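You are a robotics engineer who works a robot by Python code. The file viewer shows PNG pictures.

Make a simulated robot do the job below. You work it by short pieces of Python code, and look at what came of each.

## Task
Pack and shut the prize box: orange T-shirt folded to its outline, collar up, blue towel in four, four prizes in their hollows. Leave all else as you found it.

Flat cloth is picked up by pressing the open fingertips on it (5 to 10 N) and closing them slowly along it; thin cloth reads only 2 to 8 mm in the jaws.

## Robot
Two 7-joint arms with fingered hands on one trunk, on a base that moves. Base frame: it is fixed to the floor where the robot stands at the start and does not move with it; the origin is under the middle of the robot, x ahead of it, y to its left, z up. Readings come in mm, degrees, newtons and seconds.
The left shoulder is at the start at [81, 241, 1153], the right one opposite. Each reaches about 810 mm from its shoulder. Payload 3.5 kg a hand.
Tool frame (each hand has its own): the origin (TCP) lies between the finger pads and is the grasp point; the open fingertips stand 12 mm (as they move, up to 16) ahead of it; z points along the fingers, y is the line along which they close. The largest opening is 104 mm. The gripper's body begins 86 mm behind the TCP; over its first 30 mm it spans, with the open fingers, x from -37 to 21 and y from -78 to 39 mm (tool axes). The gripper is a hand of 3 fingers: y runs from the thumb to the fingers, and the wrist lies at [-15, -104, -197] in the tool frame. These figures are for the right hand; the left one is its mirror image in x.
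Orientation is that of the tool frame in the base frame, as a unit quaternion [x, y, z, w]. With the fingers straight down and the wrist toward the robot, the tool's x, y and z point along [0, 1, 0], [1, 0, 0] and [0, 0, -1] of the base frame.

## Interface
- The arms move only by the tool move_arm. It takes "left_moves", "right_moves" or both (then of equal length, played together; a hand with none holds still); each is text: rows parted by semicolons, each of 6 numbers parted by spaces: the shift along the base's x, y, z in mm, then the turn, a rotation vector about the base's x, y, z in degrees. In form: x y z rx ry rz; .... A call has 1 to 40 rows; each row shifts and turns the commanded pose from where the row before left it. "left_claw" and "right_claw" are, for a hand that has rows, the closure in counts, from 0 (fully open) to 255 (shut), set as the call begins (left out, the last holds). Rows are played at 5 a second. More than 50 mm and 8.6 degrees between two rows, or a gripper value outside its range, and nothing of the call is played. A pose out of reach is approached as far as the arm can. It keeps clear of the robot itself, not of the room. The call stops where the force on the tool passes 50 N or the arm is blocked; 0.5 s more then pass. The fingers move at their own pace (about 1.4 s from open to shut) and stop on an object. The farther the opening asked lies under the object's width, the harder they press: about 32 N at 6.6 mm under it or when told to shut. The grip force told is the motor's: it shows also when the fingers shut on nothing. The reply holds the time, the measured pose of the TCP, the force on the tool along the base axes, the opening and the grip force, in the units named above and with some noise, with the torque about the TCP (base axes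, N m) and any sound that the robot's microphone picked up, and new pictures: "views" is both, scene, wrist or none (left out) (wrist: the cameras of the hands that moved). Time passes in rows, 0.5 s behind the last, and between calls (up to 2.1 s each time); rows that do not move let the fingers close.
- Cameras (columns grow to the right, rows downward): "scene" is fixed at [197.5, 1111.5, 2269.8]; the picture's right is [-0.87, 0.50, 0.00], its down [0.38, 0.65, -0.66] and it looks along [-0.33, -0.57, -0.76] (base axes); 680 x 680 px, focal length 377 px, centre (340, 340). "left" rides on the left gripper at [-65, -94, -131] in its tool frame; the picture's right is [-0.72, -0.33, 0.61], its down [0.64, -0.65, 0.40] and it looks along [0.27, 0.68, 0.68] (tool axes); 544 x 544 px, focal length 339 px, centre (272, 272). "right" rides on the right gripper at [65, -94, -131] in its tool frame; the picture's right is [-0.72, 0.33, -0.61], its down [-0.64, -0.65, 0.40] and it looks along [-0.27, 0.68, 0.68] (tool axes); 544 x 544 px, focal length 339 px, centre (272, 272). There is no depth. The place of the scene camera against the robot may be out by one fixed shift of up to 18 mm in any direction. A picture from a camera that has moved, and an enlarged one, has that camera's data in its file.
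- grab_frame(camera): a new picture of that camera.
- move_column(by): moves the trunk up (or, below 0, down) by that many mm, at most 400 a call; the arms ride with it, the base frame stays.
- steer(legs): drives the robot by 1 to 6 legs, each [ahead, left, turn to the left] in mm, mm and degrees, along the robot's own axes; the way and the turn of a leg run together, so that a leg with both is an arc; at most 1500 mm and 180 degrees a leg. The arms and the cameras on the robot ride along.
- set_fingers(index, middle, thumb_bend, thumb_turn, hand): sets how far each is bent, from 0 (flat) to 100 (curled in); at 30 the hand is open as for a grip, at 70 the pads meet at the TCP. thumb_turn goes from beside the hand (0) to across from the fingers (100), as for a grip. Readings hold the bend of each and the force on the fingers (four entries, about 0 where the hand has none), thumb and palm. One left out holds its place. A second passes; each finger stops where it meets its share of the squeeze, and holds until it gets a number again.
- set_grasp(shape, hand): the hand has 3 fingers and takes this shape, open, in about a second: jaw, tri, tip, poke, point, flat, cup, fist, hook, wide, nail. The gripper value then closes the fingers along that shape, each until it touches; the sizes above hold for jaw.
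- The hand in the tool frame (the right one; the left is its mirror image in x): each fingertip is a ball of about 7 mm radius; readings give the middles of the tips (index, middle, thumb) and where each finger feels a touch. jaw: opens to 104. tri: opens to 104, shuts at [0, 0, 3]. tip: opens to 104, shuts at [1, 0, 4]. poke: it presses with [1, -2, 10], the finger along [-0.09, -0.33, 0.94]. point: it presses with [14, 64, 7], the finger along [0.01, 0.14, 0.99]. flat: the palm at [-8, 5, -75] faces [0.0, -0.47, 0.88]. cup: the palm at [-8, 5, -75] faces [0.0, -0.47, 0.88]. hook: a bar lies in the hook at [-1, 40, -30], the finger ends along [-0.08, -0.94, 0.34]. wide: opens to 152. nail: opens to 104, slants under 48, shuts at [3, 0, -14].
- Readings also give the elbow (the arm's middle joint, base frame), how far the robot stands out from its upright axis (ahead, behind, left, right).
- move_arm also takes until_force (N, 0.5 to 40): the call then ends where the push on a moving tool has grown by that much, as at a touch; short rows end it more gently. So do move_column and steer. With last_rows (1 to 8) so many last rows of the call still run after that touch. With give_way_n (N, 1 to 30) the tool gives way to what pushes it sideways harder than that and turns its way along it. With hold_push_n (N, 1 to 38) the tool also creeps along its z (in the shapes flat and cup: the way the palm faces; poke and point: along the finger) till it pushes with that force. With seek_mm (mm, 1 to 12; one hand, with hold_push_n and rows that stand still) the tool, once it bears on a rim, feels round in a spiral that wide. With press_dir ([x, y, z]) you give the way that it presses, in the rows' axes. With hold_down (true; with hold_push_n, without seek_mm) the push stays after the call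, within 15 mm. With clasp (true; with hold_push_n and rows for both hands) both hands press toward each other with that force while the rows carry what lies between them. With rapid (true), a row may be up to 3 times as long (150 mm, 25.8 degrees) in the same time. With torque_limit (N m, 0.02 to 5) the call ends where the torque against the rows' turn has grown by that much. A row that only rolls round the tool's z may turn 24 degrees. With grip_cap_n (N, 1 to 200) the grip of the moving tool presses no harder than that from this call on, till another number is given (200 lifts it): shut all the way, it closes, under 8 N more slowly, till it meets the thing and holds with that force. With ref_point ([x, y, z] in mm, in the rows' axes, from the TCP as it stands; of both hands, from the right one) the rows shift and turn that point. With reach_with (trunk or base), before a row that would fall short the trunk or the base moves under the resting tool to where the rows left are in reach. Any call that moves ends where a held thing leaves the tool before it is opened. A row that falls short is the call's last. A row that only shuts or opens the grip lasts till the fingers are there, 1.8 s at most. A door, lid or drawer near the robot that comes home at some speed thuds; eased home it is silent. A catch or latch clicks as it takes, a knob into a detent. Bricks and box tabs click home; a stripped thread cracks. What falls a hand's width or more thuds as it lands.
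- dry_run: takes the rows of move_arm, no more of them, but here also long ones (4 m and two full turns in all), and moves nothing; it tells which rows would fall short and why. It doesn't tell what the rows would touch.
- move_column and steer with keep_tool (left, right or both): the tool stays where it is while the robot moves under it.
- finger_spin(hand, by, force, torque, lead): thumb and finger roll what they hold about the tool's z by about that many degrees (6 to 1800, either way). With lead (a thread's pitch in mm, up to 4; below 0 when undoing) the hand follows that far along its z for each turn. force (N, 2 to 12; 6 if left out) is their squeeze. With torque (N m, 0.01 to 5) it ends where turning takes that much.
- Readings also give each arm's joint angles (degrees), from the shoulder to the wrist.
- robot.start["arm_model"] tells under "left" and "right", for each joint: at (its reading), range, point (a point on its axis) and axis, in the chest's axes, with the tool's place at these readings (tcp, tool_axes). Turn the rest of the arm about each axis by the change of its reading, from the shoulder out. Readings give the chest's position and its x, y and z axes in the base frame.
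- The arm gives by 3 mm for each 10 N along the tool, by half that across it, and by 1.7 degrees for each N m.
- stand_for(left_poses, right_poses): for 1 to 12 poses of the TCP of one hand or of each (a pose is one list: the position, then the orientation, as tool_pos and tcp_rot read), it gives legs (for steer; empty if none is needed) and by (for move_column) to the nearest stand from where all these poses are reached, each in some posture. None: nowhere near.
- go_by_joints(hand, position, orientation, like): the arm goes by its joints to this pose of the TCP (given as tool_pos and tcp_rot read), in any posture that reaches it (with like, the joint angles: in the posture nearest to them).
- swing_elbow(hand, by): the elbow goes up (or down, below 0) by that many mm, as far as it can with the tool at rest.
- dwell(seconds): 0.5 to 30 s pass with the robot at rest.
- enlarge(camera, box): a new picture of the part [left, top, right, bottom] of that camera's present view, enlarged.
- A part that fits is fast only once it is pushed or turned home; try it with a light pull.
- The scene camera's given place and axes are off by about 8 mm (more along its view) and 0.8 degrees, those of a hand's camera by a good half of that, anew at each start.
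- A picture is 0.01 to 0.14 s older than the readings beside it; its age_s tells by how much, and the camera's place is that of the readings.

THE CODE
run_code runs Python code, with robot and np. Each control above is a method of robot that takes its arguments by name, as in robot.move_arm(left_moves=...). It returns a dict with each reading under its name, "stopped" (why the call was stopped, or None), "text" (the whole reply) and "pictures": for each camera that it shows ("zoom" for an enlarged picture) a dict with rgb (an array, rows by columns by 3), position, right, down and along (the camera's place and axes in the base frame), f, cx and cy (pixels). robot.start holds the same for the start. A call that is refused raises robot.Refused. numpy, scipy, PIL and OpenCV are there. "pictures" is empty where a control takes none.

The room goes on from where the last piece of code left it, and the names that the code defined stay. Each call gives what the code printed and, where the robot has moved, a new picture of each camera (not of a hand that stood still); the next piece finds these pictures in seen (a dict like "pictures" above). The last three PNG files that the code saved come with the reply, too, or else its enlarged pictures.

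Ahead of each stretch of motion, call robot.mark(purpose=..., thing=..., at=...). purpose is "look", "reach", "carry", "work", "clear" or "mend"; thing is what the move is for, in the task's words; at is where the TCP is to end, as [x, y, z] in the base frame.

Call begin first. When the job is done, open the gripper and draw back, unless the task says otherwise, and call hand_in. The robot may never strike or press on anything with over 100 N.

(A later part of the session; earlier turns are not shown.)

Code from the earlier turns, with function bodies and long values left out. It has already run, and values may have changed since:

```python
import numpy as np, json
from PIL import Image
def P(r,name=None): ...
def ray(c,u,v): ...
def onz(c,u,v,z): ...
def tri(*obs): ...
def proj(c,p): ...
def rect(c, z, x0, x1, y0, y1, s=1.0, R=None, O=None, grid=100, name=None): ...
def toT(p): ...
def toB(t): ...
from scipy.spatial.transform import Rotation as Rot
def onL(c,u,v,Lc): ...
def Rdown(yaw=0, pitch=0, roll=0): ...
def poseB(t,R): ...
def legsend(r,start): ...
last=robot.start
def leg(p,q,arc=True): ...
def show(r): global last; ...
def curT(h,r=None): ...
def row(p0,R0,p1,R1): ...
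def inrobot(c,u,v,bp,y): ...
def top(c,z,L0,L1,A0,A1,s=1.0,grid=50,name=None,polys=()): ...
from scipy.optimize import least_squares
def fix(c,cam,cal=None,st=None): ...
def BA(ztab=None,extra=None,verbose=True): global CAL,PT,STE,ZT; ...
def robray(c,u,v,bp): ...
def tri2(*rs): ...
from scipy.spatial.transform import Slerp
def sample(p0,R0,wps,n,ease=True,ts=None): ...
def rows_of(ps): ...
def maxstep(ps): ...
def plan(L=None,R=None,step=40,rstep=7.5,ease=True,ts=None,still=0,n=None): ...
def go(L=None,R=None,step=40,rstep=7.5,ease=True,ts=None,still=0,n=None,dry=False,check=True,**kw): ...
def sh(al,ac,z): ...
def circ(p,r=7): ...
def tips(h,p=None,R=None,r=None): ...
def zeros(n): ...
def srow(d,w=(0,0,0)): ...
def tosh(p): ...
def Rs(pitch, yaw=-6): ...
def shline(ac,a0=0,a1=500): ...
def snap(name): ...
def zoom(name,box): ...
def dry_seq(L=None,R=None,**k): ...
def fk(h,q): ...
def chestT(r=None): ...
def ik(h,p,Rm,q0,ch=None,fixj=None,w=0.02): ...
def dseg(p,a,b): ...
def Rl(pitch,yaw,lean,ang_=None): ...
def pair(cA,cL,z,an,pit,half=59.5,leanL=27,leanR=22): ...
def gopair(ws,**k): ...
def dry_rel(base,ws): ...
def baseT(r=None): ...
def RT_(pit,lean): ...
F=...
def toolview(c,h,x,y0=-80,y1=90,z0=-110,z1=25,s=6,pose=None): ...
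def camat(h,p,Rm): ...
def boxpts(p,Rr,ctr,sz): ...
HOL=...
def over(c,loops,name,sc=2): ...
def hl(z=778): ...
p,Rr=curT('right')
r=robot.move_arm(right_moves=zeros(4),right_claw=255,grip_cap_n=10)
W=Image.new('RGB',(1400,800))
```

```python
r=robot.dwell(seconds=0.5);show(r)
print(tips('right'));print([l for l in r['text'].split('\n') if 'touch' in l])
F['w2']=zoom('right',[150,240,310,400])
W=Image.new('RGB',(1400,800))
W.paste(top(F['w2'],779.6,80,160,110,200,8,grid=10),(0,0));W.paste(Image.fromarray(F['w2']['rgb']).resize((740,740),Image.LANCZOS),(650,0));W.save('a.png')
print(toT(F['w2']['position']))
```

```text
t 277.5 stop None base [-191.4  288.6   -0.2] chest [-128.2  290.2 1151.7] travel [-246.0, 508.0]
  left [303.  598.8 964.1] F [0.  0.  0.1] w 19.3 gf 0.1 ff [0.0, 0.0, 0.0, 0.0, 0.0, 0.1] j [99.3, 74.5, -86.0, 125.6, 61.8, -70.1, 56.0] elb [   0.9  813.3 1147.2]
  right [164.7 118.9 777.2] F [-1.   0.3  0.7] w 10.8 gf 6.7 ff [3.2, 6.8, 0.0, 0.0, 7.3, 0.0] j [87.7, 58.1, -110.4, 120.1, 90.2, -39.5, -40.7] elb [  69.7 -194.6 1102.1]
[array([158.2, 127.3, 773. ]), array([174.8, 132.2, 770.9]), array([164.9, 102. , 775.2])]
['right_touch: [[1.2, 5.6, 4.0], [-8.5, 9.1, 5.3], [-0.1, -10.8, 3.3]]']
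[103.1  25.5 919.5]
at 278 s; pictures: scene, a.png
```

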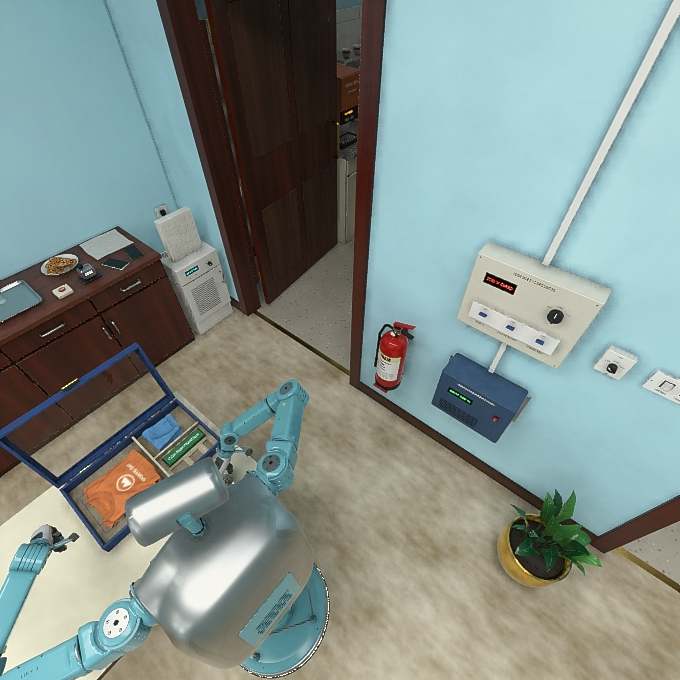

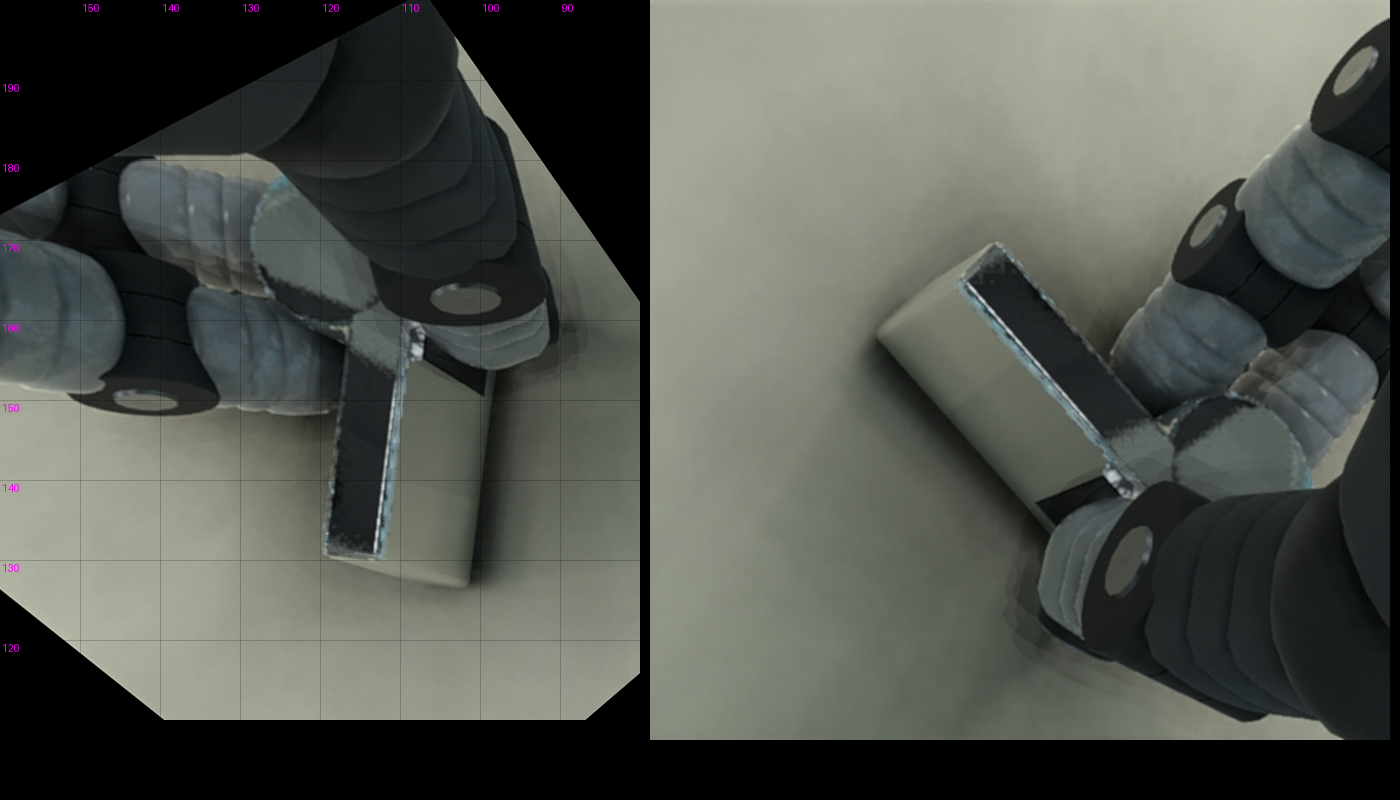

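```python
def Rz(a): return Rot.from_euler('z',a,degrees=True).as_matrix()
def Rx(a): return Rot.from_euler('x',a,degrees=True).as_matrix()
def Ry(a): return Rot.from_euler('y',a,degrees=True).as_matrix()
def grabrel(po,Ro):
    p,Rr=curT('right');return Rr.T@(np.array(po,float)-p),Rr.T@Ro
def toolfor(rel,po,Ro):
    Rr=Ro@rel[1].T;return np.array(po,float)-Rr@rel[0],Rr
def objnow(rel):
    p,Rr=curT('right');return p+Rr@rel[0],Rr@rel[1]
wrel=grabrel([155.4,119.3,770.3],Rz(-6))
def whloop(po,Ro,dz):
    pts=[(-24.6,-10.65),(13.9,-10.65)]+[(13.9+10.65*np.cos(a),10.65*np.sin(a)) for a in np.radians(np.arange(-75,196,15))]+[(-24.6,-2.65)]
    return [po+Ro@np.array([a,b,dz]) for a,b in pts]
Ro=Rz(1.2)@Rx(-9)
pt,Rt=toolfor(wrel,[332.6,82,786],Ro)
print(pt,Rt,[pt+Rt@np.array(t) for t in last['right_fingertips']])
p,Rr=curT('right')
robot.mark(purpose='carry',thing='whistle',at=list(toB(pt)))
Rm=Slerp([0,1],Rot.from_matrix([Rr,Rt]))
r=go(R=[(p+[3,0,35],None),(np.array([255,100,858.]),Rm(.5).as_matrix()),(pt+[-6,2,55],Rt),(pt+[0,0,20],Rt)],step=35)
F['w3']=zoom('right',[110,240,310,440])
po,Ro_=objnow(wrel);print(po,Rot.from_matrix(Ro_).as_euler('xyz',degrees=True))
over(F['w3'],hl()+[(whloop(po,Ro_,9.3),(255,255,0)),(whloop(po,Ro_,-9.3),(0,255,255))],'a.png')
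top(snap('right'),778.3,30,200,280,400,6,grid=10,polys=[v+[v[0]] for v in HOL.values()]).save('b.png')
```

```text
[341.8  83.8 792.7] [[-1.  -0.2  0. ]
 [-0.2  1.  -0.2]
 [ 0.  -0.2 -1. ]] [array([334.4,  90.6, 787.3]), array([350.2,  97.2, 784.2]), array([344.2,  66.9, 793.4])]
t 280.1 stop None base [-191.4  288.6   -0.2] chest [-128.2  290.1 1152.1] travel [-246.0, 508.0]
  left [303.1 598.6 964. ] F [ 0.9 -0.1  0. ] w 19.3 gf 0.0 ff [0.0, 0.0, 0.0, 0.0, 0.0, 0.0] j [99.2, 74.4, -86.1, 125.6, 61.7, -70.0, 56.0] elb [   0.9  813.3 1147.2]
  right [344.9  84.5 811.5] F [0.2 0.2 0.3] w 11.0 gf 10.3 ff [2.5, 8.5, 0.0, 0.1, 9.8, 0.0] j [92.2, 36.0, -100.8, 72.6, 112.9, -66.1, -72.4] elb [ 150.1 -105.3 1105.5]
[335.7  82.6 804.8] [-9.1 -0.   1.6]
at 280 s; pictures: scene, right, a.png, b.png
```

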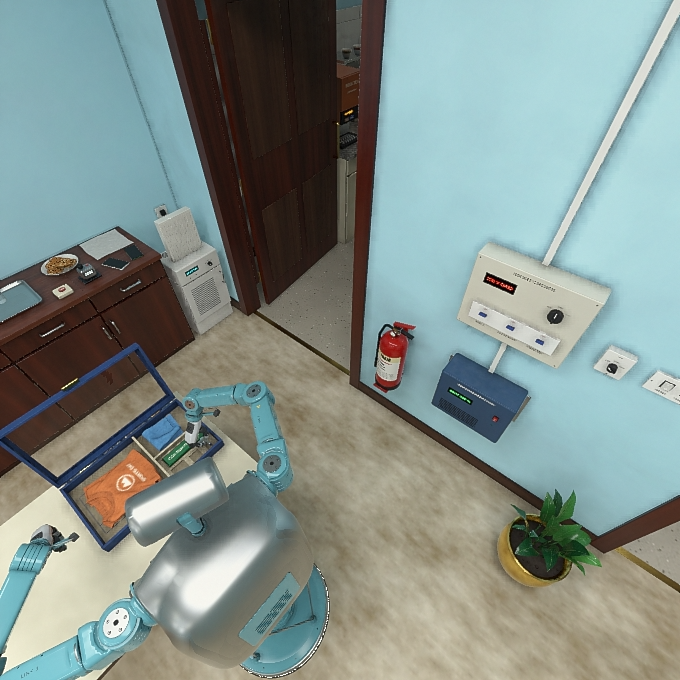

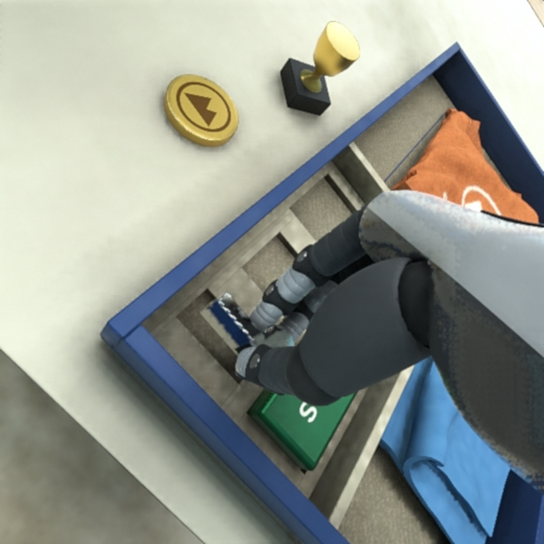

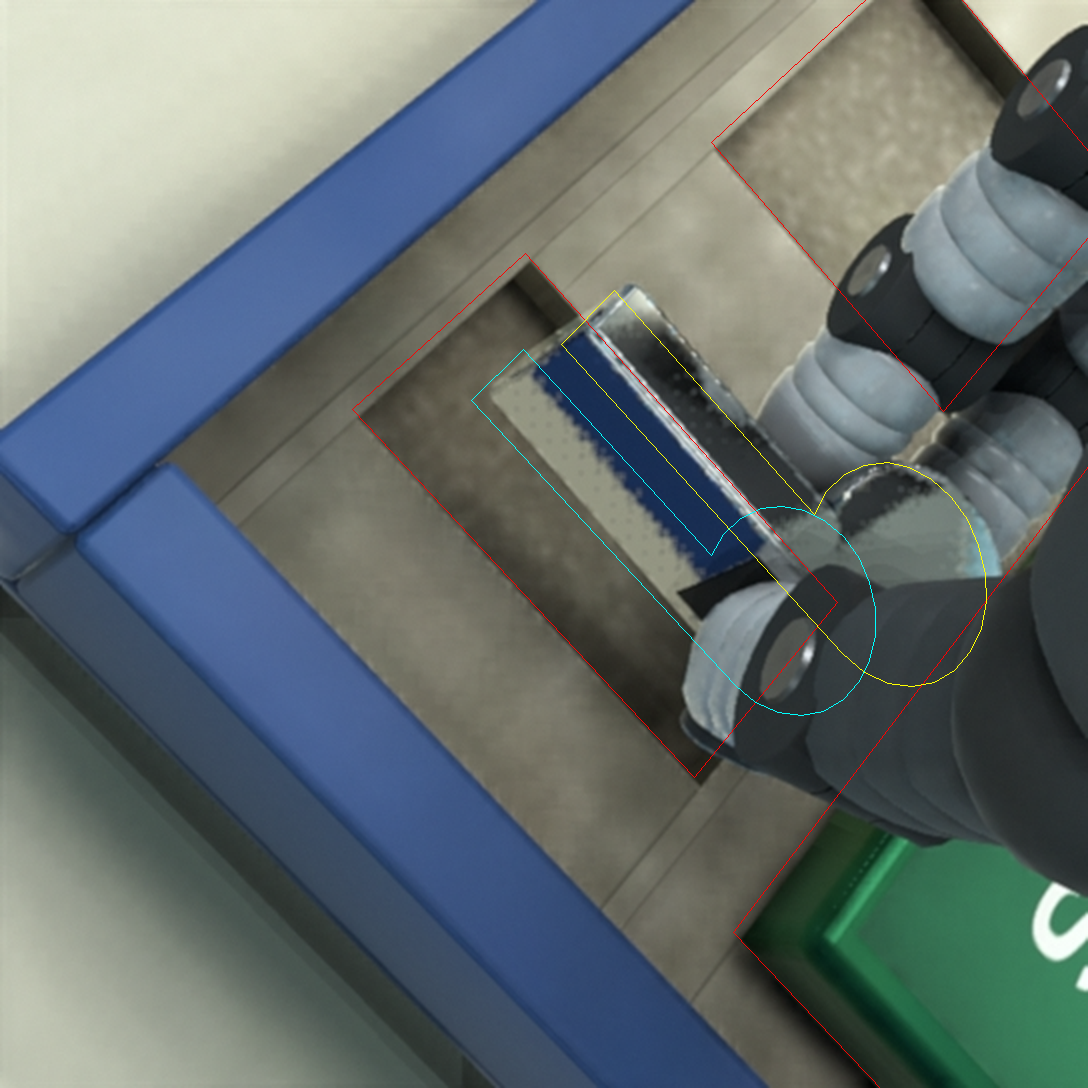

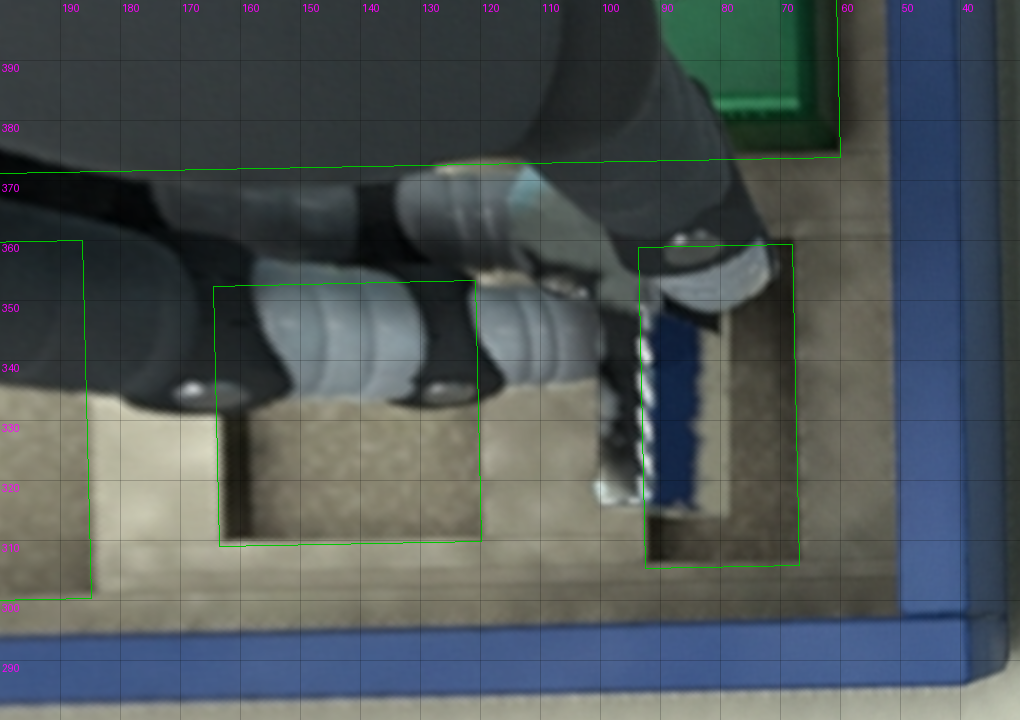

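```python
c=F['w3']
obs=[((-24.6,-2.65,9.3),(634,286)),((-24.6,-10.65,9.3),(580,331)),((-24.6,-10.65,-9.3),(488,395))]
def wfit(x):
    P_=po+x[:3];R_=Rz(x[3])@Rx(x[4])@Ro_;res=[]
    for m,(u,v) in obs:res+=list(proj(c,toB(P_+R_@np.array(m)))*2-[u,v])
    lp=np.array([proj(c,toB(P_+R_@np.array([13.9+10.65*np.cos(a),10.65*np.sin(a),9.3])))*2 for a in np.radians(np.arange(0,360,1))])
    for q in[(885,457),(935,470),(978,515),(1000,570),(840,482)]:res.append(np.linalg.norm(lp-q,axis=1).min())
    a,b=[proj(c,toB(P_+R_@np.array(m)))*2 for m in[(-24.6,-2.65,9.3),(0,-2.65,9.3)]];d=(b-a)/np.linalg.norm(b-a)
    for q in[(760,420),(815,487)]:res.append(d[0]*(q[1]-a[1])-d[1]*(q[0]-a[0]))
    return np.r_[res,x[2]*4,x[4]*1.0]
s=least_squares(wfit,np.zeros(5));print(s.x,np.round(s.fun,1))
P_=po+s.x[:3];R_=Rz(s.x[3])@Rx(s.x[4])@Ro_
over(c,hl()+[(whloop(P_,R_,9.3),(255,255,0)),(whloop(P_,R_,-9.3),(0,255,255))],'a.png')
wrel=grabrel(P_,R_);print(P_,Rot.from_matrix(R_).as_euler('xyz',degrees=True))
print(np.round(whloop(P_,R_,-9.3),1))
```

```text
[ 0.6  1.5 -0.  -0.4 -1.6] [-0.5 -4.4  2.   2.9 -0.2 -0.9  0.7  1.7  1.3  2.6  3.  -3.3 -0.1 -0.  -1.6]
[336.4  84.1 804.8] [-10.8   0.    1.2]
[[312.   71.4 797.6]
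 [350.5  72.2 797.6]
 [353.2  72.6 797.5]
 [355.8  73.7 797.3]
 [358.   75.4 797. ]
 [359.6  77.6 796.6]
 [360.6  80.2 796.1]
 [360.9  82.9 795.6]
 [360.5  85.6 795.1]
 [359.4  88.1 794.6]
 [357.7  90.2 794.2]
 [355.4  91.8 793.9]
 [352.8  92.8 793.7]
 [350.1  93.1 793.6]
 [347.3  92.7 793.7]
 [344.8  91.6 793.9]
 [342.6  89.9 794.2]
 [341.   87.7 794.6]
 [339.9  85.2 795.1]
 [339.6  82.4 795.6]
 [340.   79.7 796.1]
 [311.8  79.3 796.1]]
at 280 s; pictures: a.png
```

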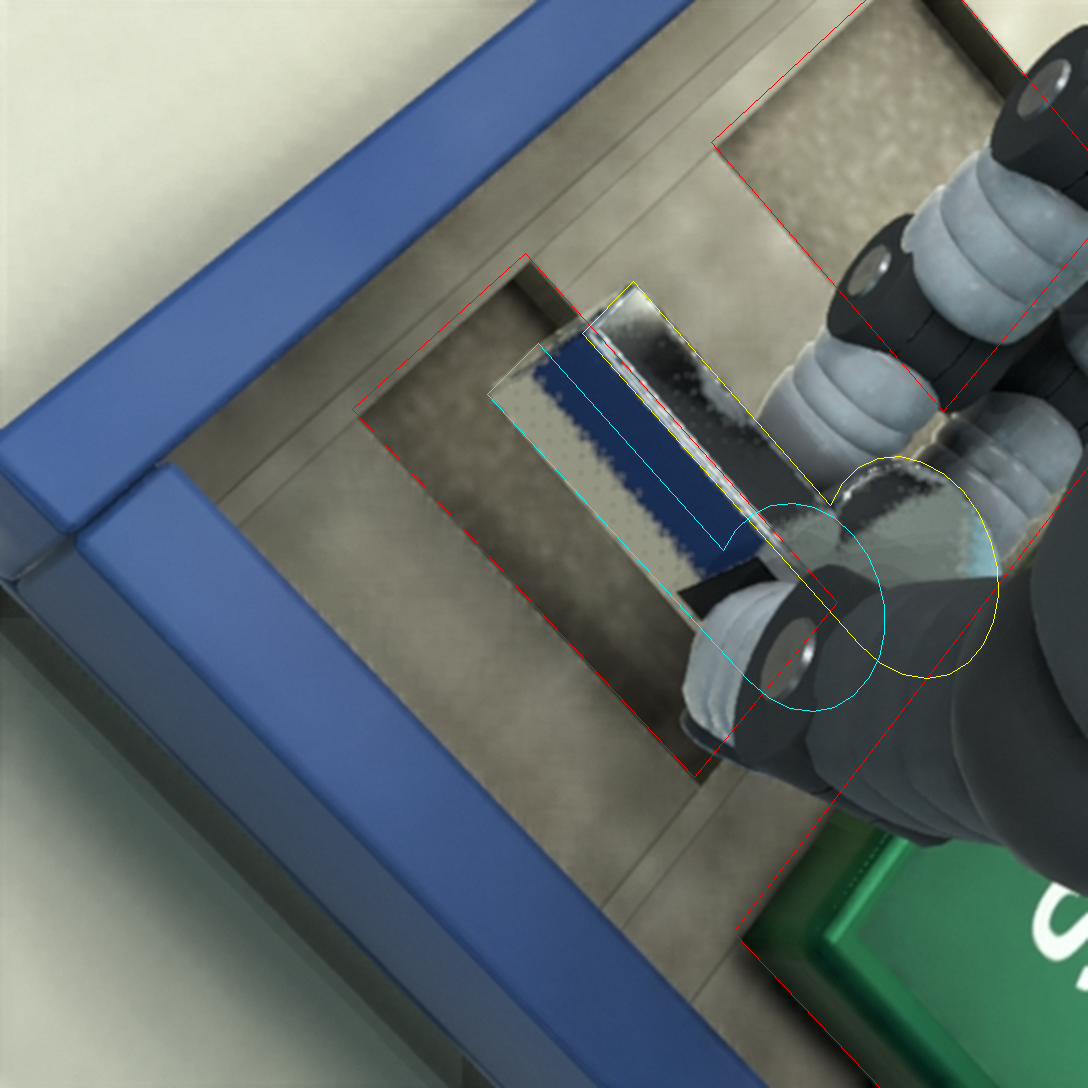

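```python
Ro=Rz(1.2)@Rx(-6.5)
pt,Rt=toolfor(wrel,[333,81.4,783],Ro);print(pt)
r=go(R=[(pt+[0,0,12],Rt)],n=2)
po,Ro_=objnow(wrel);print(po,Rot.from_matrix(Ro_).as_euler('xyz',degrees=True))
r=go(R=[(pt+[0,0,6],Rt),(pt,Rt)],n=4,ease=False,until_force=2.5)
po,Ro_=objnow(wrel);print(po,Rot.from_matrix(Ro_).as_euler('xyz',degrees=True),tips('right'))
F['w4']=zoom('right',[110,220,310,420])
over(F['w4'],[],'a.png')
```

```text
[341.6  81.3 789.7]
t 281.0 stop None base [-191.4  288.6   -0.2] chest [-128.3  290.2 1152.1] travel [-246.0, 508.0]
  left [303.  598.9 964.1] F [ 0.1  0.2 -0.6] w 19.3 gf 0.0 ff [0.1, 0.0, 0.1, 0.0, 0.1, 0.0] j [99.2, 74.5, -86.1, 125.6, 61.7, -70.0, 56.0] elb [   0.9  813.3 1147.2]
  right [341.   80.6 803.1] F [-0.4  0.7 -0.2] w 11.0 gf 9.5 ff [2.9, 9.9, 0.0, 0.0, 10.7, 0.0] j [89.5, 38.4, -98.7, 72.7, 115.1, -64.7, -76.7] elb [ 141.5 -115.3 1098.4]
[332.4  80.7 796.4] [-6.5 -0.   1.1]
t 282.7 stop stopped in row 4 (right hand): the force on the tool changed by as much as was asked; the commanded pose now lies on the row's line, as far along as the tool got base [-191.4  288.6   -0.2] chest [-128.3  290.1 1152.1] travel [-246.0, 508.0]
  left [303.  598.8 964. ] F [-0.5  0.6  0.7] w 19.3 gf 0.0 ff [0.1, 0.1, 0.0, 0.0, 0.1, 0.0] j [99.2, 74.4, -86.1, 125.6, 61.7, -70.0, 56.0] elb [   0.9  813.3 1147.2]
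  right [342.3  81.5 791.7] F [-0.3  0.   0.9] w 11.8 gf 10.5 ff [2.1, 10.0, 0.0, 0.0, 10.1, 0.1] j [87.9, 37.5, -98.4, 71.3, 114.7, -64.0, -77.5] elb [ 139.1 -113.6 1091.7]
[333.8  81.6 784.9] [-6.5 -0.2  1.2] [array([334.7,  87.4, 787.5]), array([351.6,  95.5, 784.8]), array([345.6,  65.4, 791.1])]
at 283 s; pictures: scene, right, a.png
```

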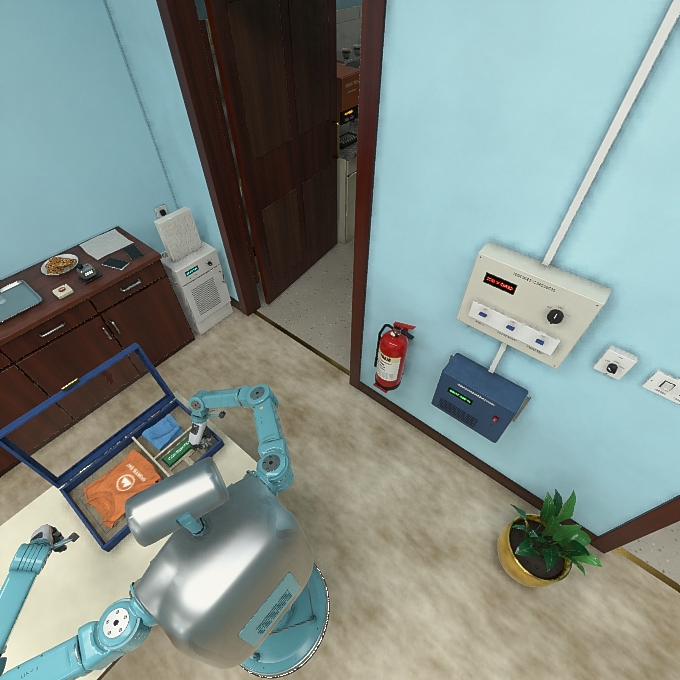

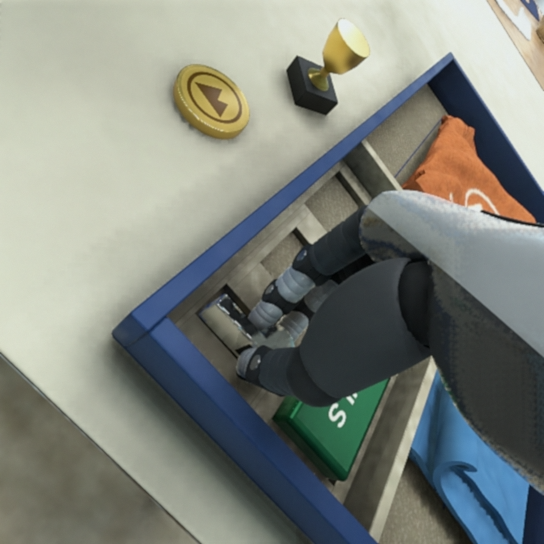

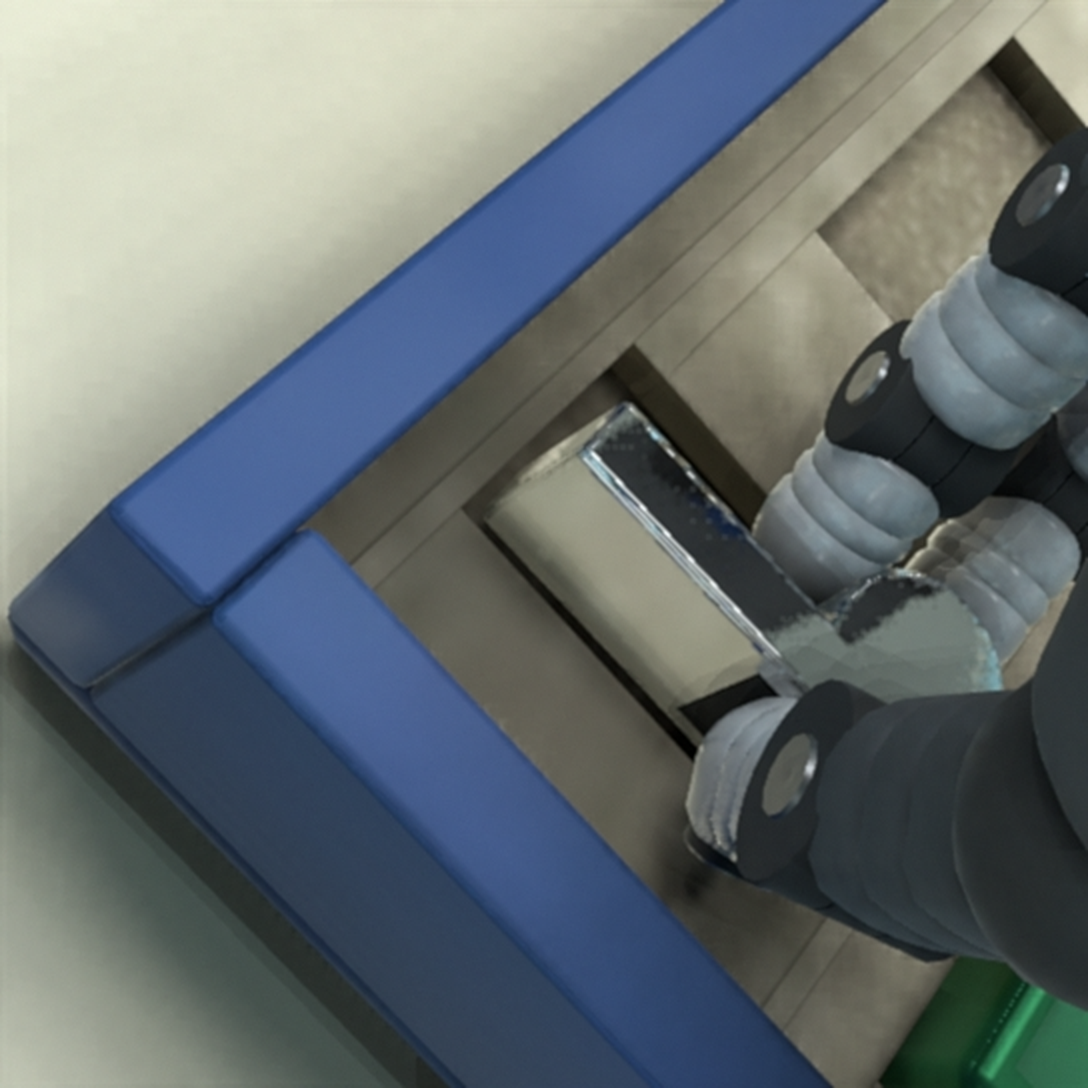

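```python
robot.mark(purpose='clear',thing='whistle',at=list(toB([342,85,845])))
r=robot.move_arm(right_moves=zeros(3),right_claw=184);show(r)
F['w5']=zoom('right',[110,220,310,420]);over(F['w5'],[],'a.png')
F['m1']=zoom('right',[160,50,265,155]);F['t1']=zoom('right',[270,10,385,125])
W=Image.new('RGB',(1088,544));W.paste(Image.fromarray(F['m1']['rgb']),(0,0));W.paste(Image.fromarray(F['t1']['rgb']),(544,0));W.save('b.png')
W=Image.new('RGB',(1440,720))
for i,k in enumerate(['m1','h4','p28d']):W.paste(top(F[k],771,160,220+0,160,250,8,grid=10),(i*480,0))
W.save('c.png');print(toT(F['m1']['position']))
```

```text
t 284.5 stop None base [-191.4  288.6   -0.2] chest [-128.6  290.2 1152.2] travel [-246.0, 508.0]
  left [302.8 598.9 964.2] F [ 0.2  0.8 -0.4] w 19.3 gf 0.0 ff [0.0, 0.0, 0.0, 0.0, 0.0, 0.0] j [99.2, 74.4, -86.1, 125.6, 61.7, -70.0, 56.0] elb [   0.9  813.3 1147.2]
  right [340.   82.4 791.9] F [ 1.2 -0.2  3.7] w 29.4 gf 0.0 ff [2.3, 1.5, 0.0, 0.1, 0.0, 0.0] j [88.0, 37.6, -98.4, 71.3, 114.8, -64.0, -77.5] elb [ 137.6 -111.  1089.6]
[289.4  -4.6 942.5]
at 284 s; pictures: scene, right, a.png, b.png, c.png
```

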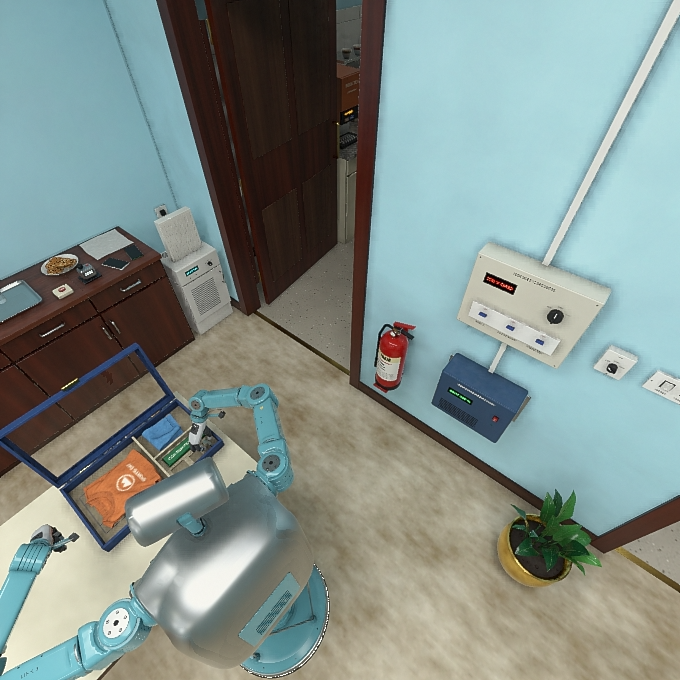

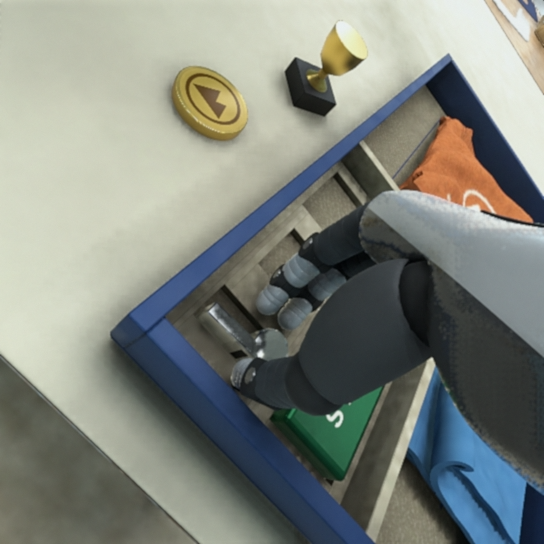

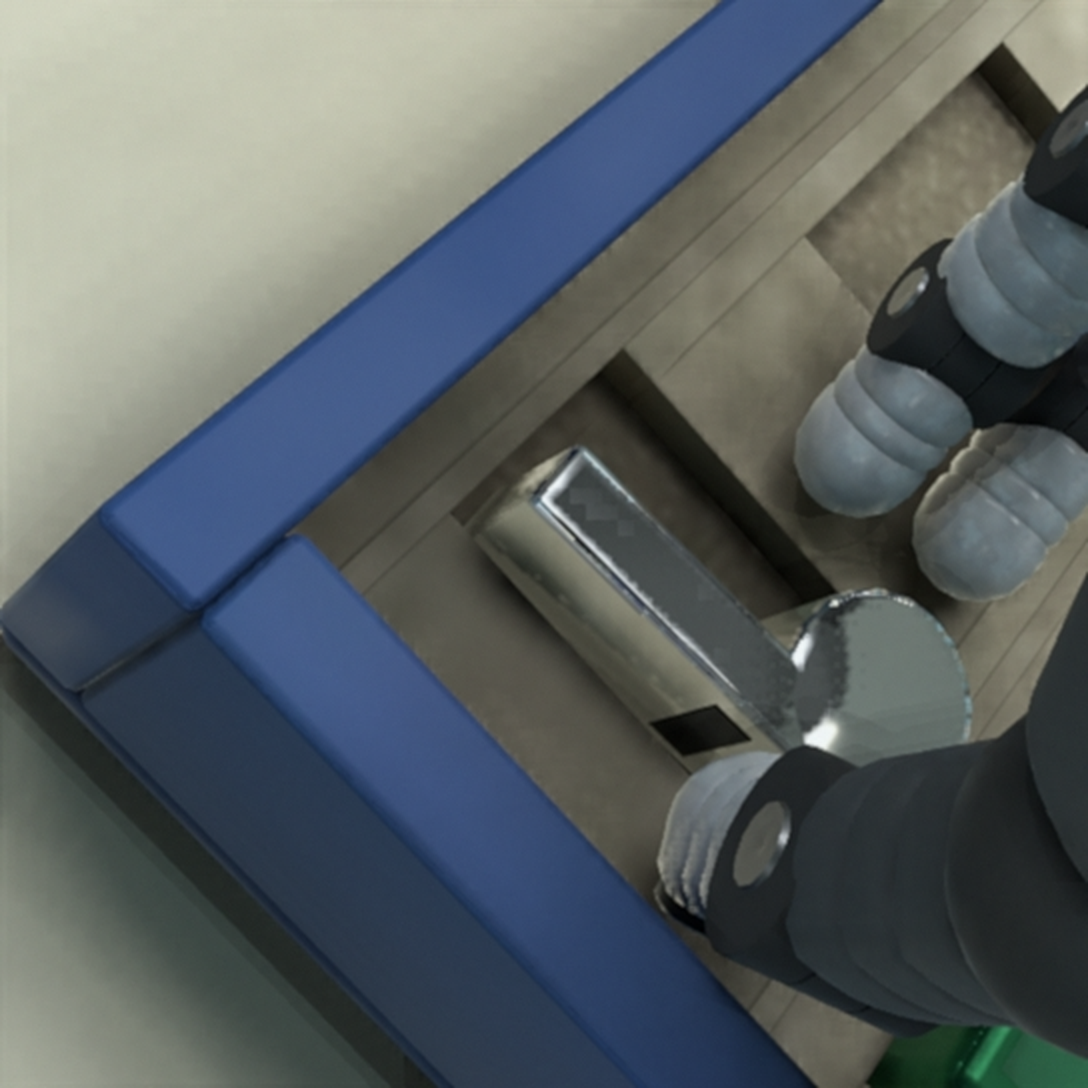

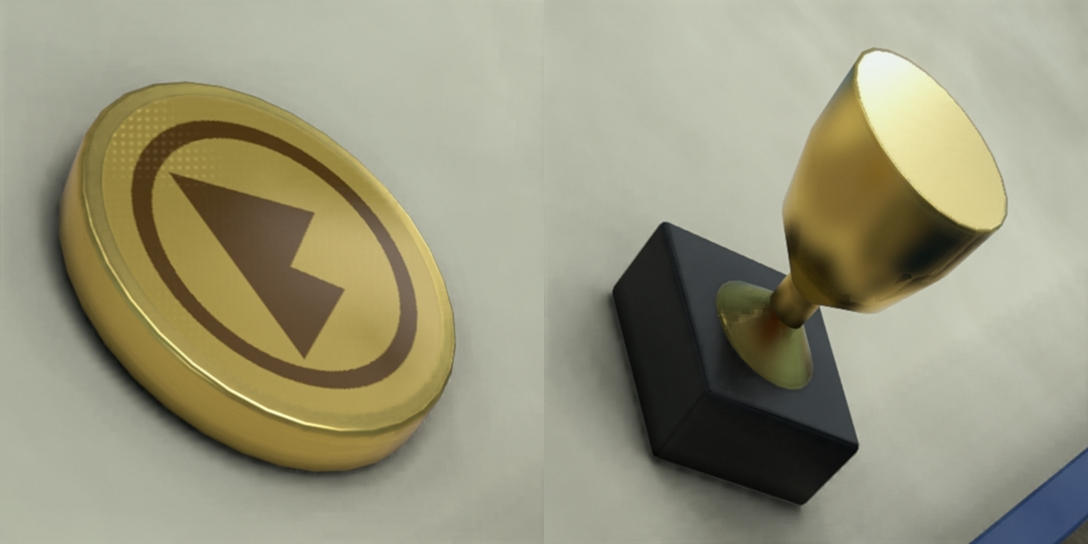

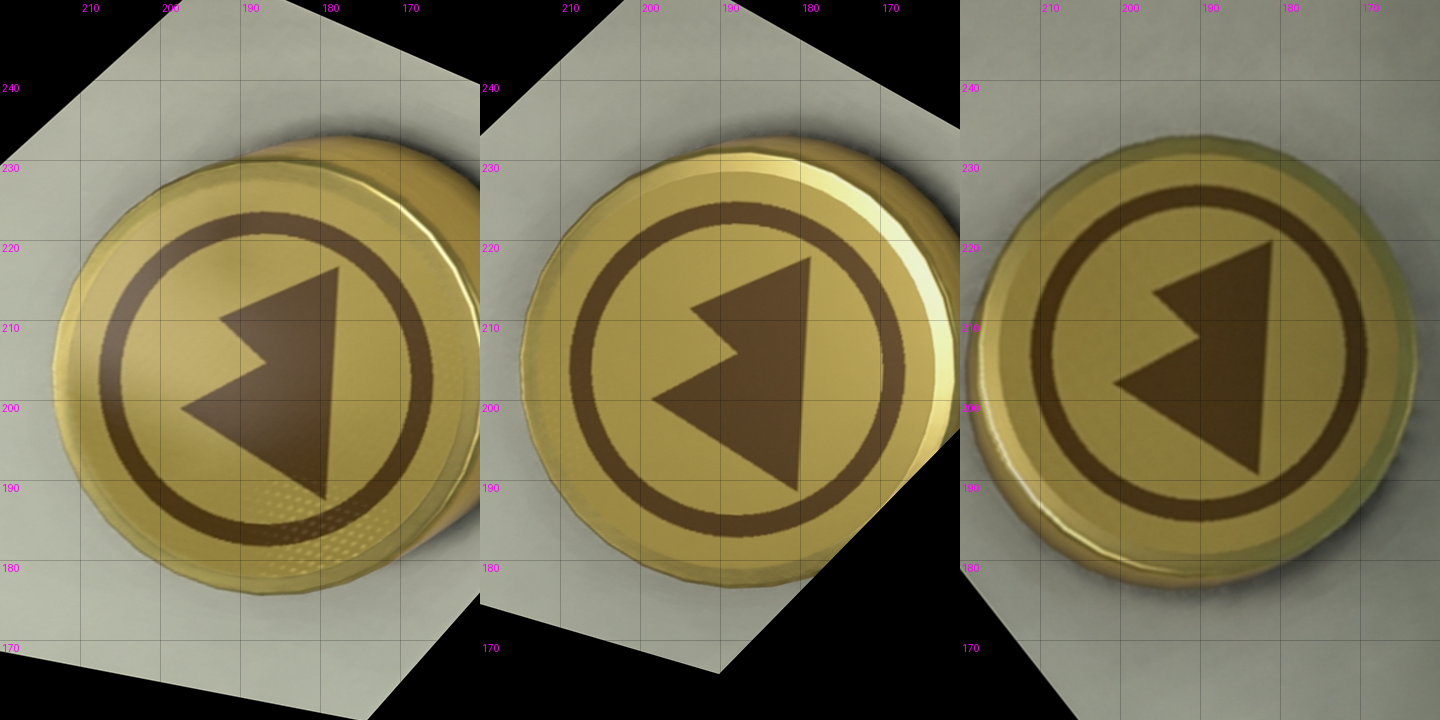

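```python
p,Rr=curT('right')
r=go(R=[(p+[0,3,22],None),(p+[-4,10,45],None)],step=25)
F['w6']=zoom('right',[90,220,330,460])
robot.mark(purpose='reach',thing='medal',at=list(toB([202,188,772])))
r=go(R=[(np.array([280,140,848.]),Rs(-4,96)),(np.array([203,187,825.]),Rs(-1,91)),(np.array([202,188,795.]),Rs(-1,91))],step=35,right_claw=85)
F['m2']=zoom('right',[130,230,340,440])
W=Image.new('RGB',(1500,760))
W.paste(top(F['m2'],770.5,140,240,155,250,8,grid=10),(0,0));W.paste(top(F['w6'],790.6,40,125,290,385,8,grid=10),(810,0));W.save('a.png')
print(tips('right'))
```

```text
t 285.2 stop None base [-191.4  288.6   -0.2] chest [-128.3  290.1 1152.2] travel [-246.0, 508.0]
  left [303.  598.8 964.2] F [-0.7 -0.2 -0.3] w 19.3 gf 0.1 ff [0.1, 0.1, 0.1, 0.1, 0.0, 0.1] j [99.2, 74.5, -86.1, 125.6, 61.7, -70.0, 56.0] elb [   0.9  813.3 1147.2]
  right [337.9  92.4 836.3] F [0.7 0.1 0.1] w 28.0 gf 0.0 ff [0.0, 0.0, 0.0, 0.0, 0.0, 0.0] j [92.2, 39.4, -96.9, 77.2, 113.9, -66.9, -71.6] elb [ 143.  -121.4 1109.3]
t 287.6 stop None base [-191.4  288.6   -0.2] chest [-128.8  290.1 1152.9] travel [-246.0, 508.0]
  left [303.1 598.7 964.2] F [ 0.5  1.  -0.4] w 19.3 gf 0.1 ff [0.0, 0.0, 0.0, 0.1, 0.1, 0.0] j [99.0, 74.4, -86.2, 125.5, 61.5, -69.8, 56.1] elb [   3.   814.2 1148.7]
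  right [200.6 187.8 795.8] F [ 0.6  0.8 -0.8] w 70.8 gf 0.1 ff [0.0, 0.0, 0.1, 0.1, 0.0, 0.0] j [87.4, 46.9, -106.0, 114.1, 90.1, -37.6, -31.3] elb [ 110.  -152.8 1092.6]
[array([194.1, 230.1, 791.1]), array([210.8, 229.5, 792.1]), array([202.3, 145. , 792.7])]
at 288 s; pictures: scene, right, a.png
```

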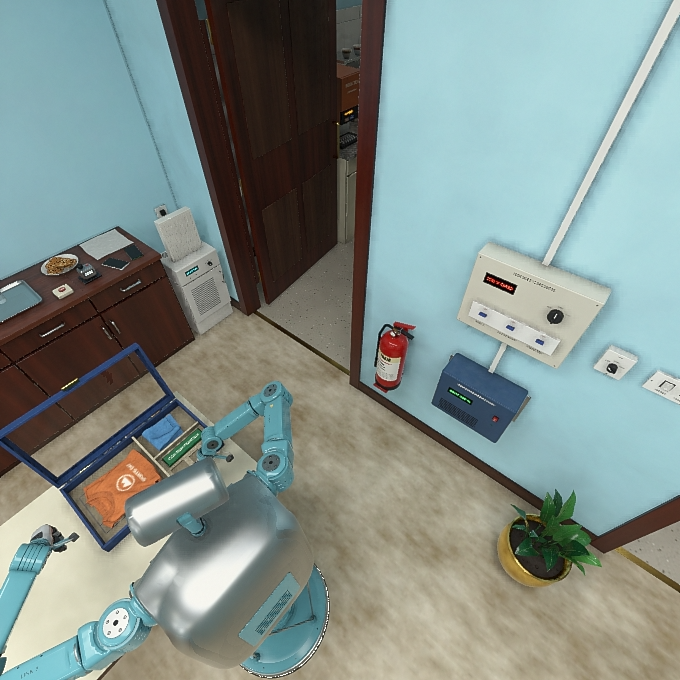

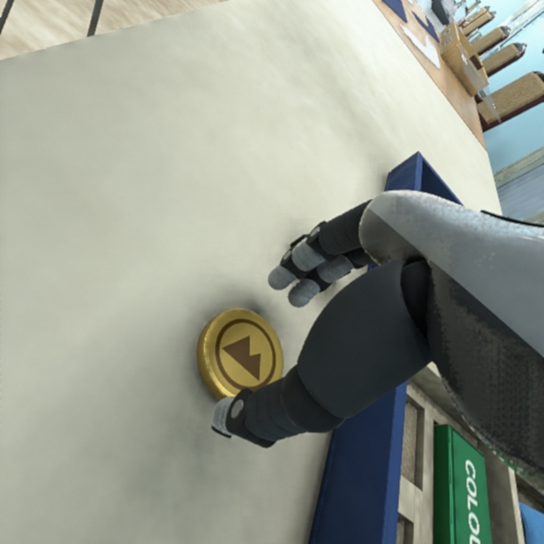

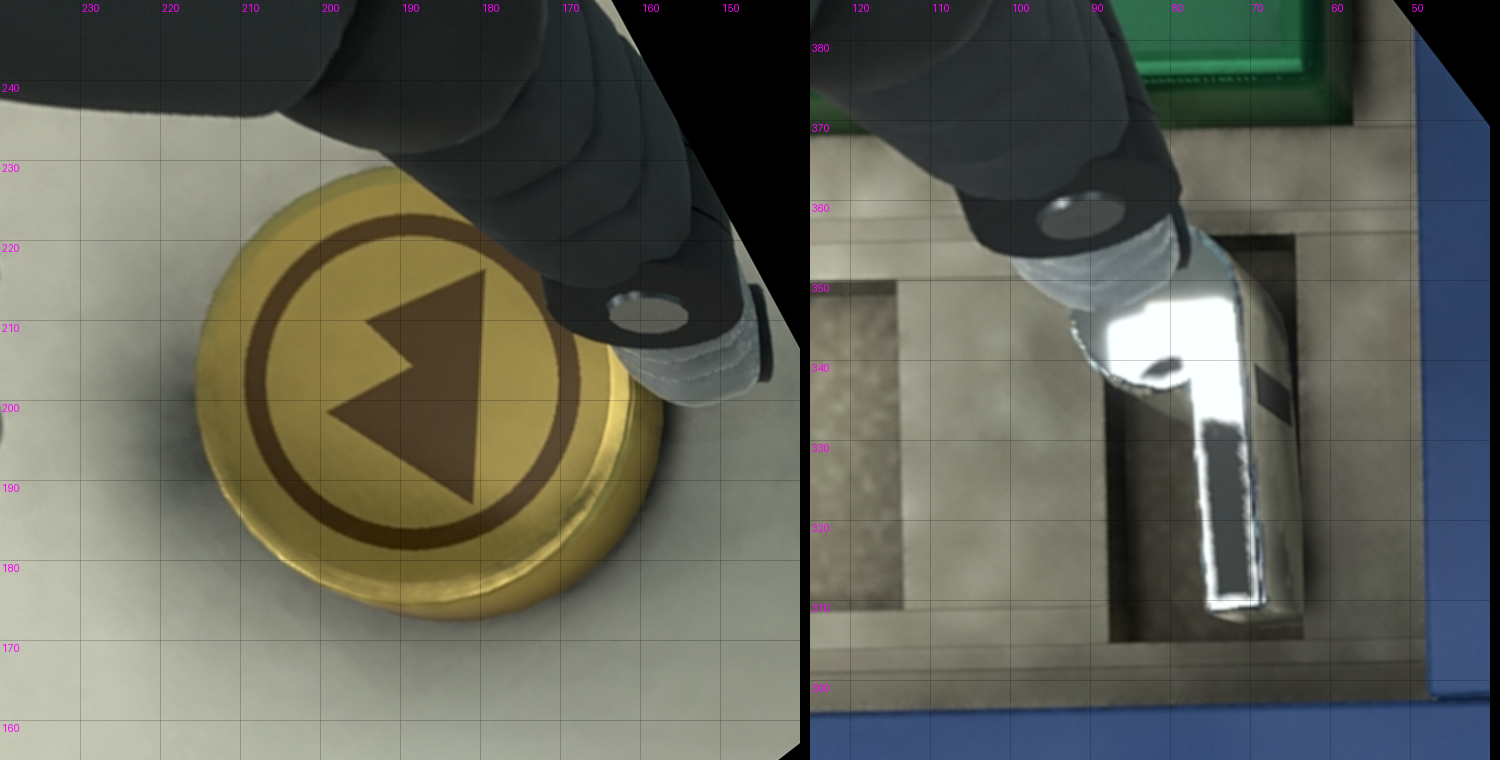

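```python
r=go(R=[(np.array([200.8,188.8,780.]),Rs(-0.5,91)),(np.array([200.8,188.8,769.]),None)],n=6,ease=False,until_force=2.5,right_claw=100)
print(tips('right'));print([l for l in r['text'].split('\n') if 'touch' in l])
r=robot.move_arm(right_moves=zeros(5),right_claw=255,grip_cap_n=10,hold_push_n=2);show(r)
print(tips('right'));print([l for l in r['text'].split('\n') if 'touch' in l])
F['m3']=zoom('right',[150,230,350,430])
W=Image.new('RGB',(1560,760))
W.paste(top(F['m3'],770.5,140,240,155,250,8,grid=10),(0,0));W.paste(Image.fromarray(F['m3']['rgb']).resize((760,760),Image.LANCZOS),(800,0));W.save('a.png')
```

```text
t 289.5 stop stopped in row 6 (right hand): the force on the tool changed by as much as was asked; the commanded pose now lies on the row's line, as far along as the tool got base [-191.4  288.6   -0.2] chest [-128.9  290.1 1152.8] travel [-247.0, 507.0]
  left [302.9 598.8 964.1] F [ 0.5 -0.2  0.3] w 19.3 gf 0.0 ff [0.0, 0.0, 0.1, 0.0, 0.1, 0.1] j [98.9, 74.4, -86.2, 125.5, 61.5, -69.8, 56.1] elb [   3.   814.2 1148.7]
  right [200.7 188.2 771.4] F [-1.2 -0.1  1.3] w 62.9 gf 0.0 ff [0.0, 1.5, 0.0, 0.1, 0.1, 0.1] j [84.2, 45.6, -106.4, 111.1, 89.2, -35.8, -33.3] elb [ 110.6 -148.2 1080.9]
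[array([193.5, 226.9, 767.7]), array([210.8, 226. , 767.7]), array([202. , 148.5, 768.3])]
['right_touch: [-, [-9.1, 38.3, 11.7], -]']
t 291.7 stop None base [-191.4  288.6   -0.2] chest [-128.8  290.2 1152.9] travel [-247.0, 507.0]
  left [303.  598.8 964.1] F [0.2 0.9 0.1] w 19.3 gf 0.0 ff [0.0, 0.0, 0.1, 0.0, 0.1, 0.0] j [98.9, 74.4, -86.2, 125.5, 61.4, -69.8, 56.1] elb [   3.   814.2 1148.7]
  right [201.5 189.4 771.2] F [0.7 1.  2.9] w 49.0 gf 10.3 ff [7.5, 4.5, 0.1, 0.0, 8.8, 0.0] j [84.1, 45.8, -106.3, 111.2, 89.3, -35.7, -33.6] elb [ 105.7 -147.9 1079.3]
[array([194.4, 219.2, 766.8]), array([212.1, 221.2, 768.5]), array([201.7, 156.7, 768.4])]
['right_touch: [[5.9, 28.5, 6.7], [-9.1, 27.9, 4.5], [-1.1, -27.4, 2.9]]']
at 292 s; pictures: scene, right, a.png
```

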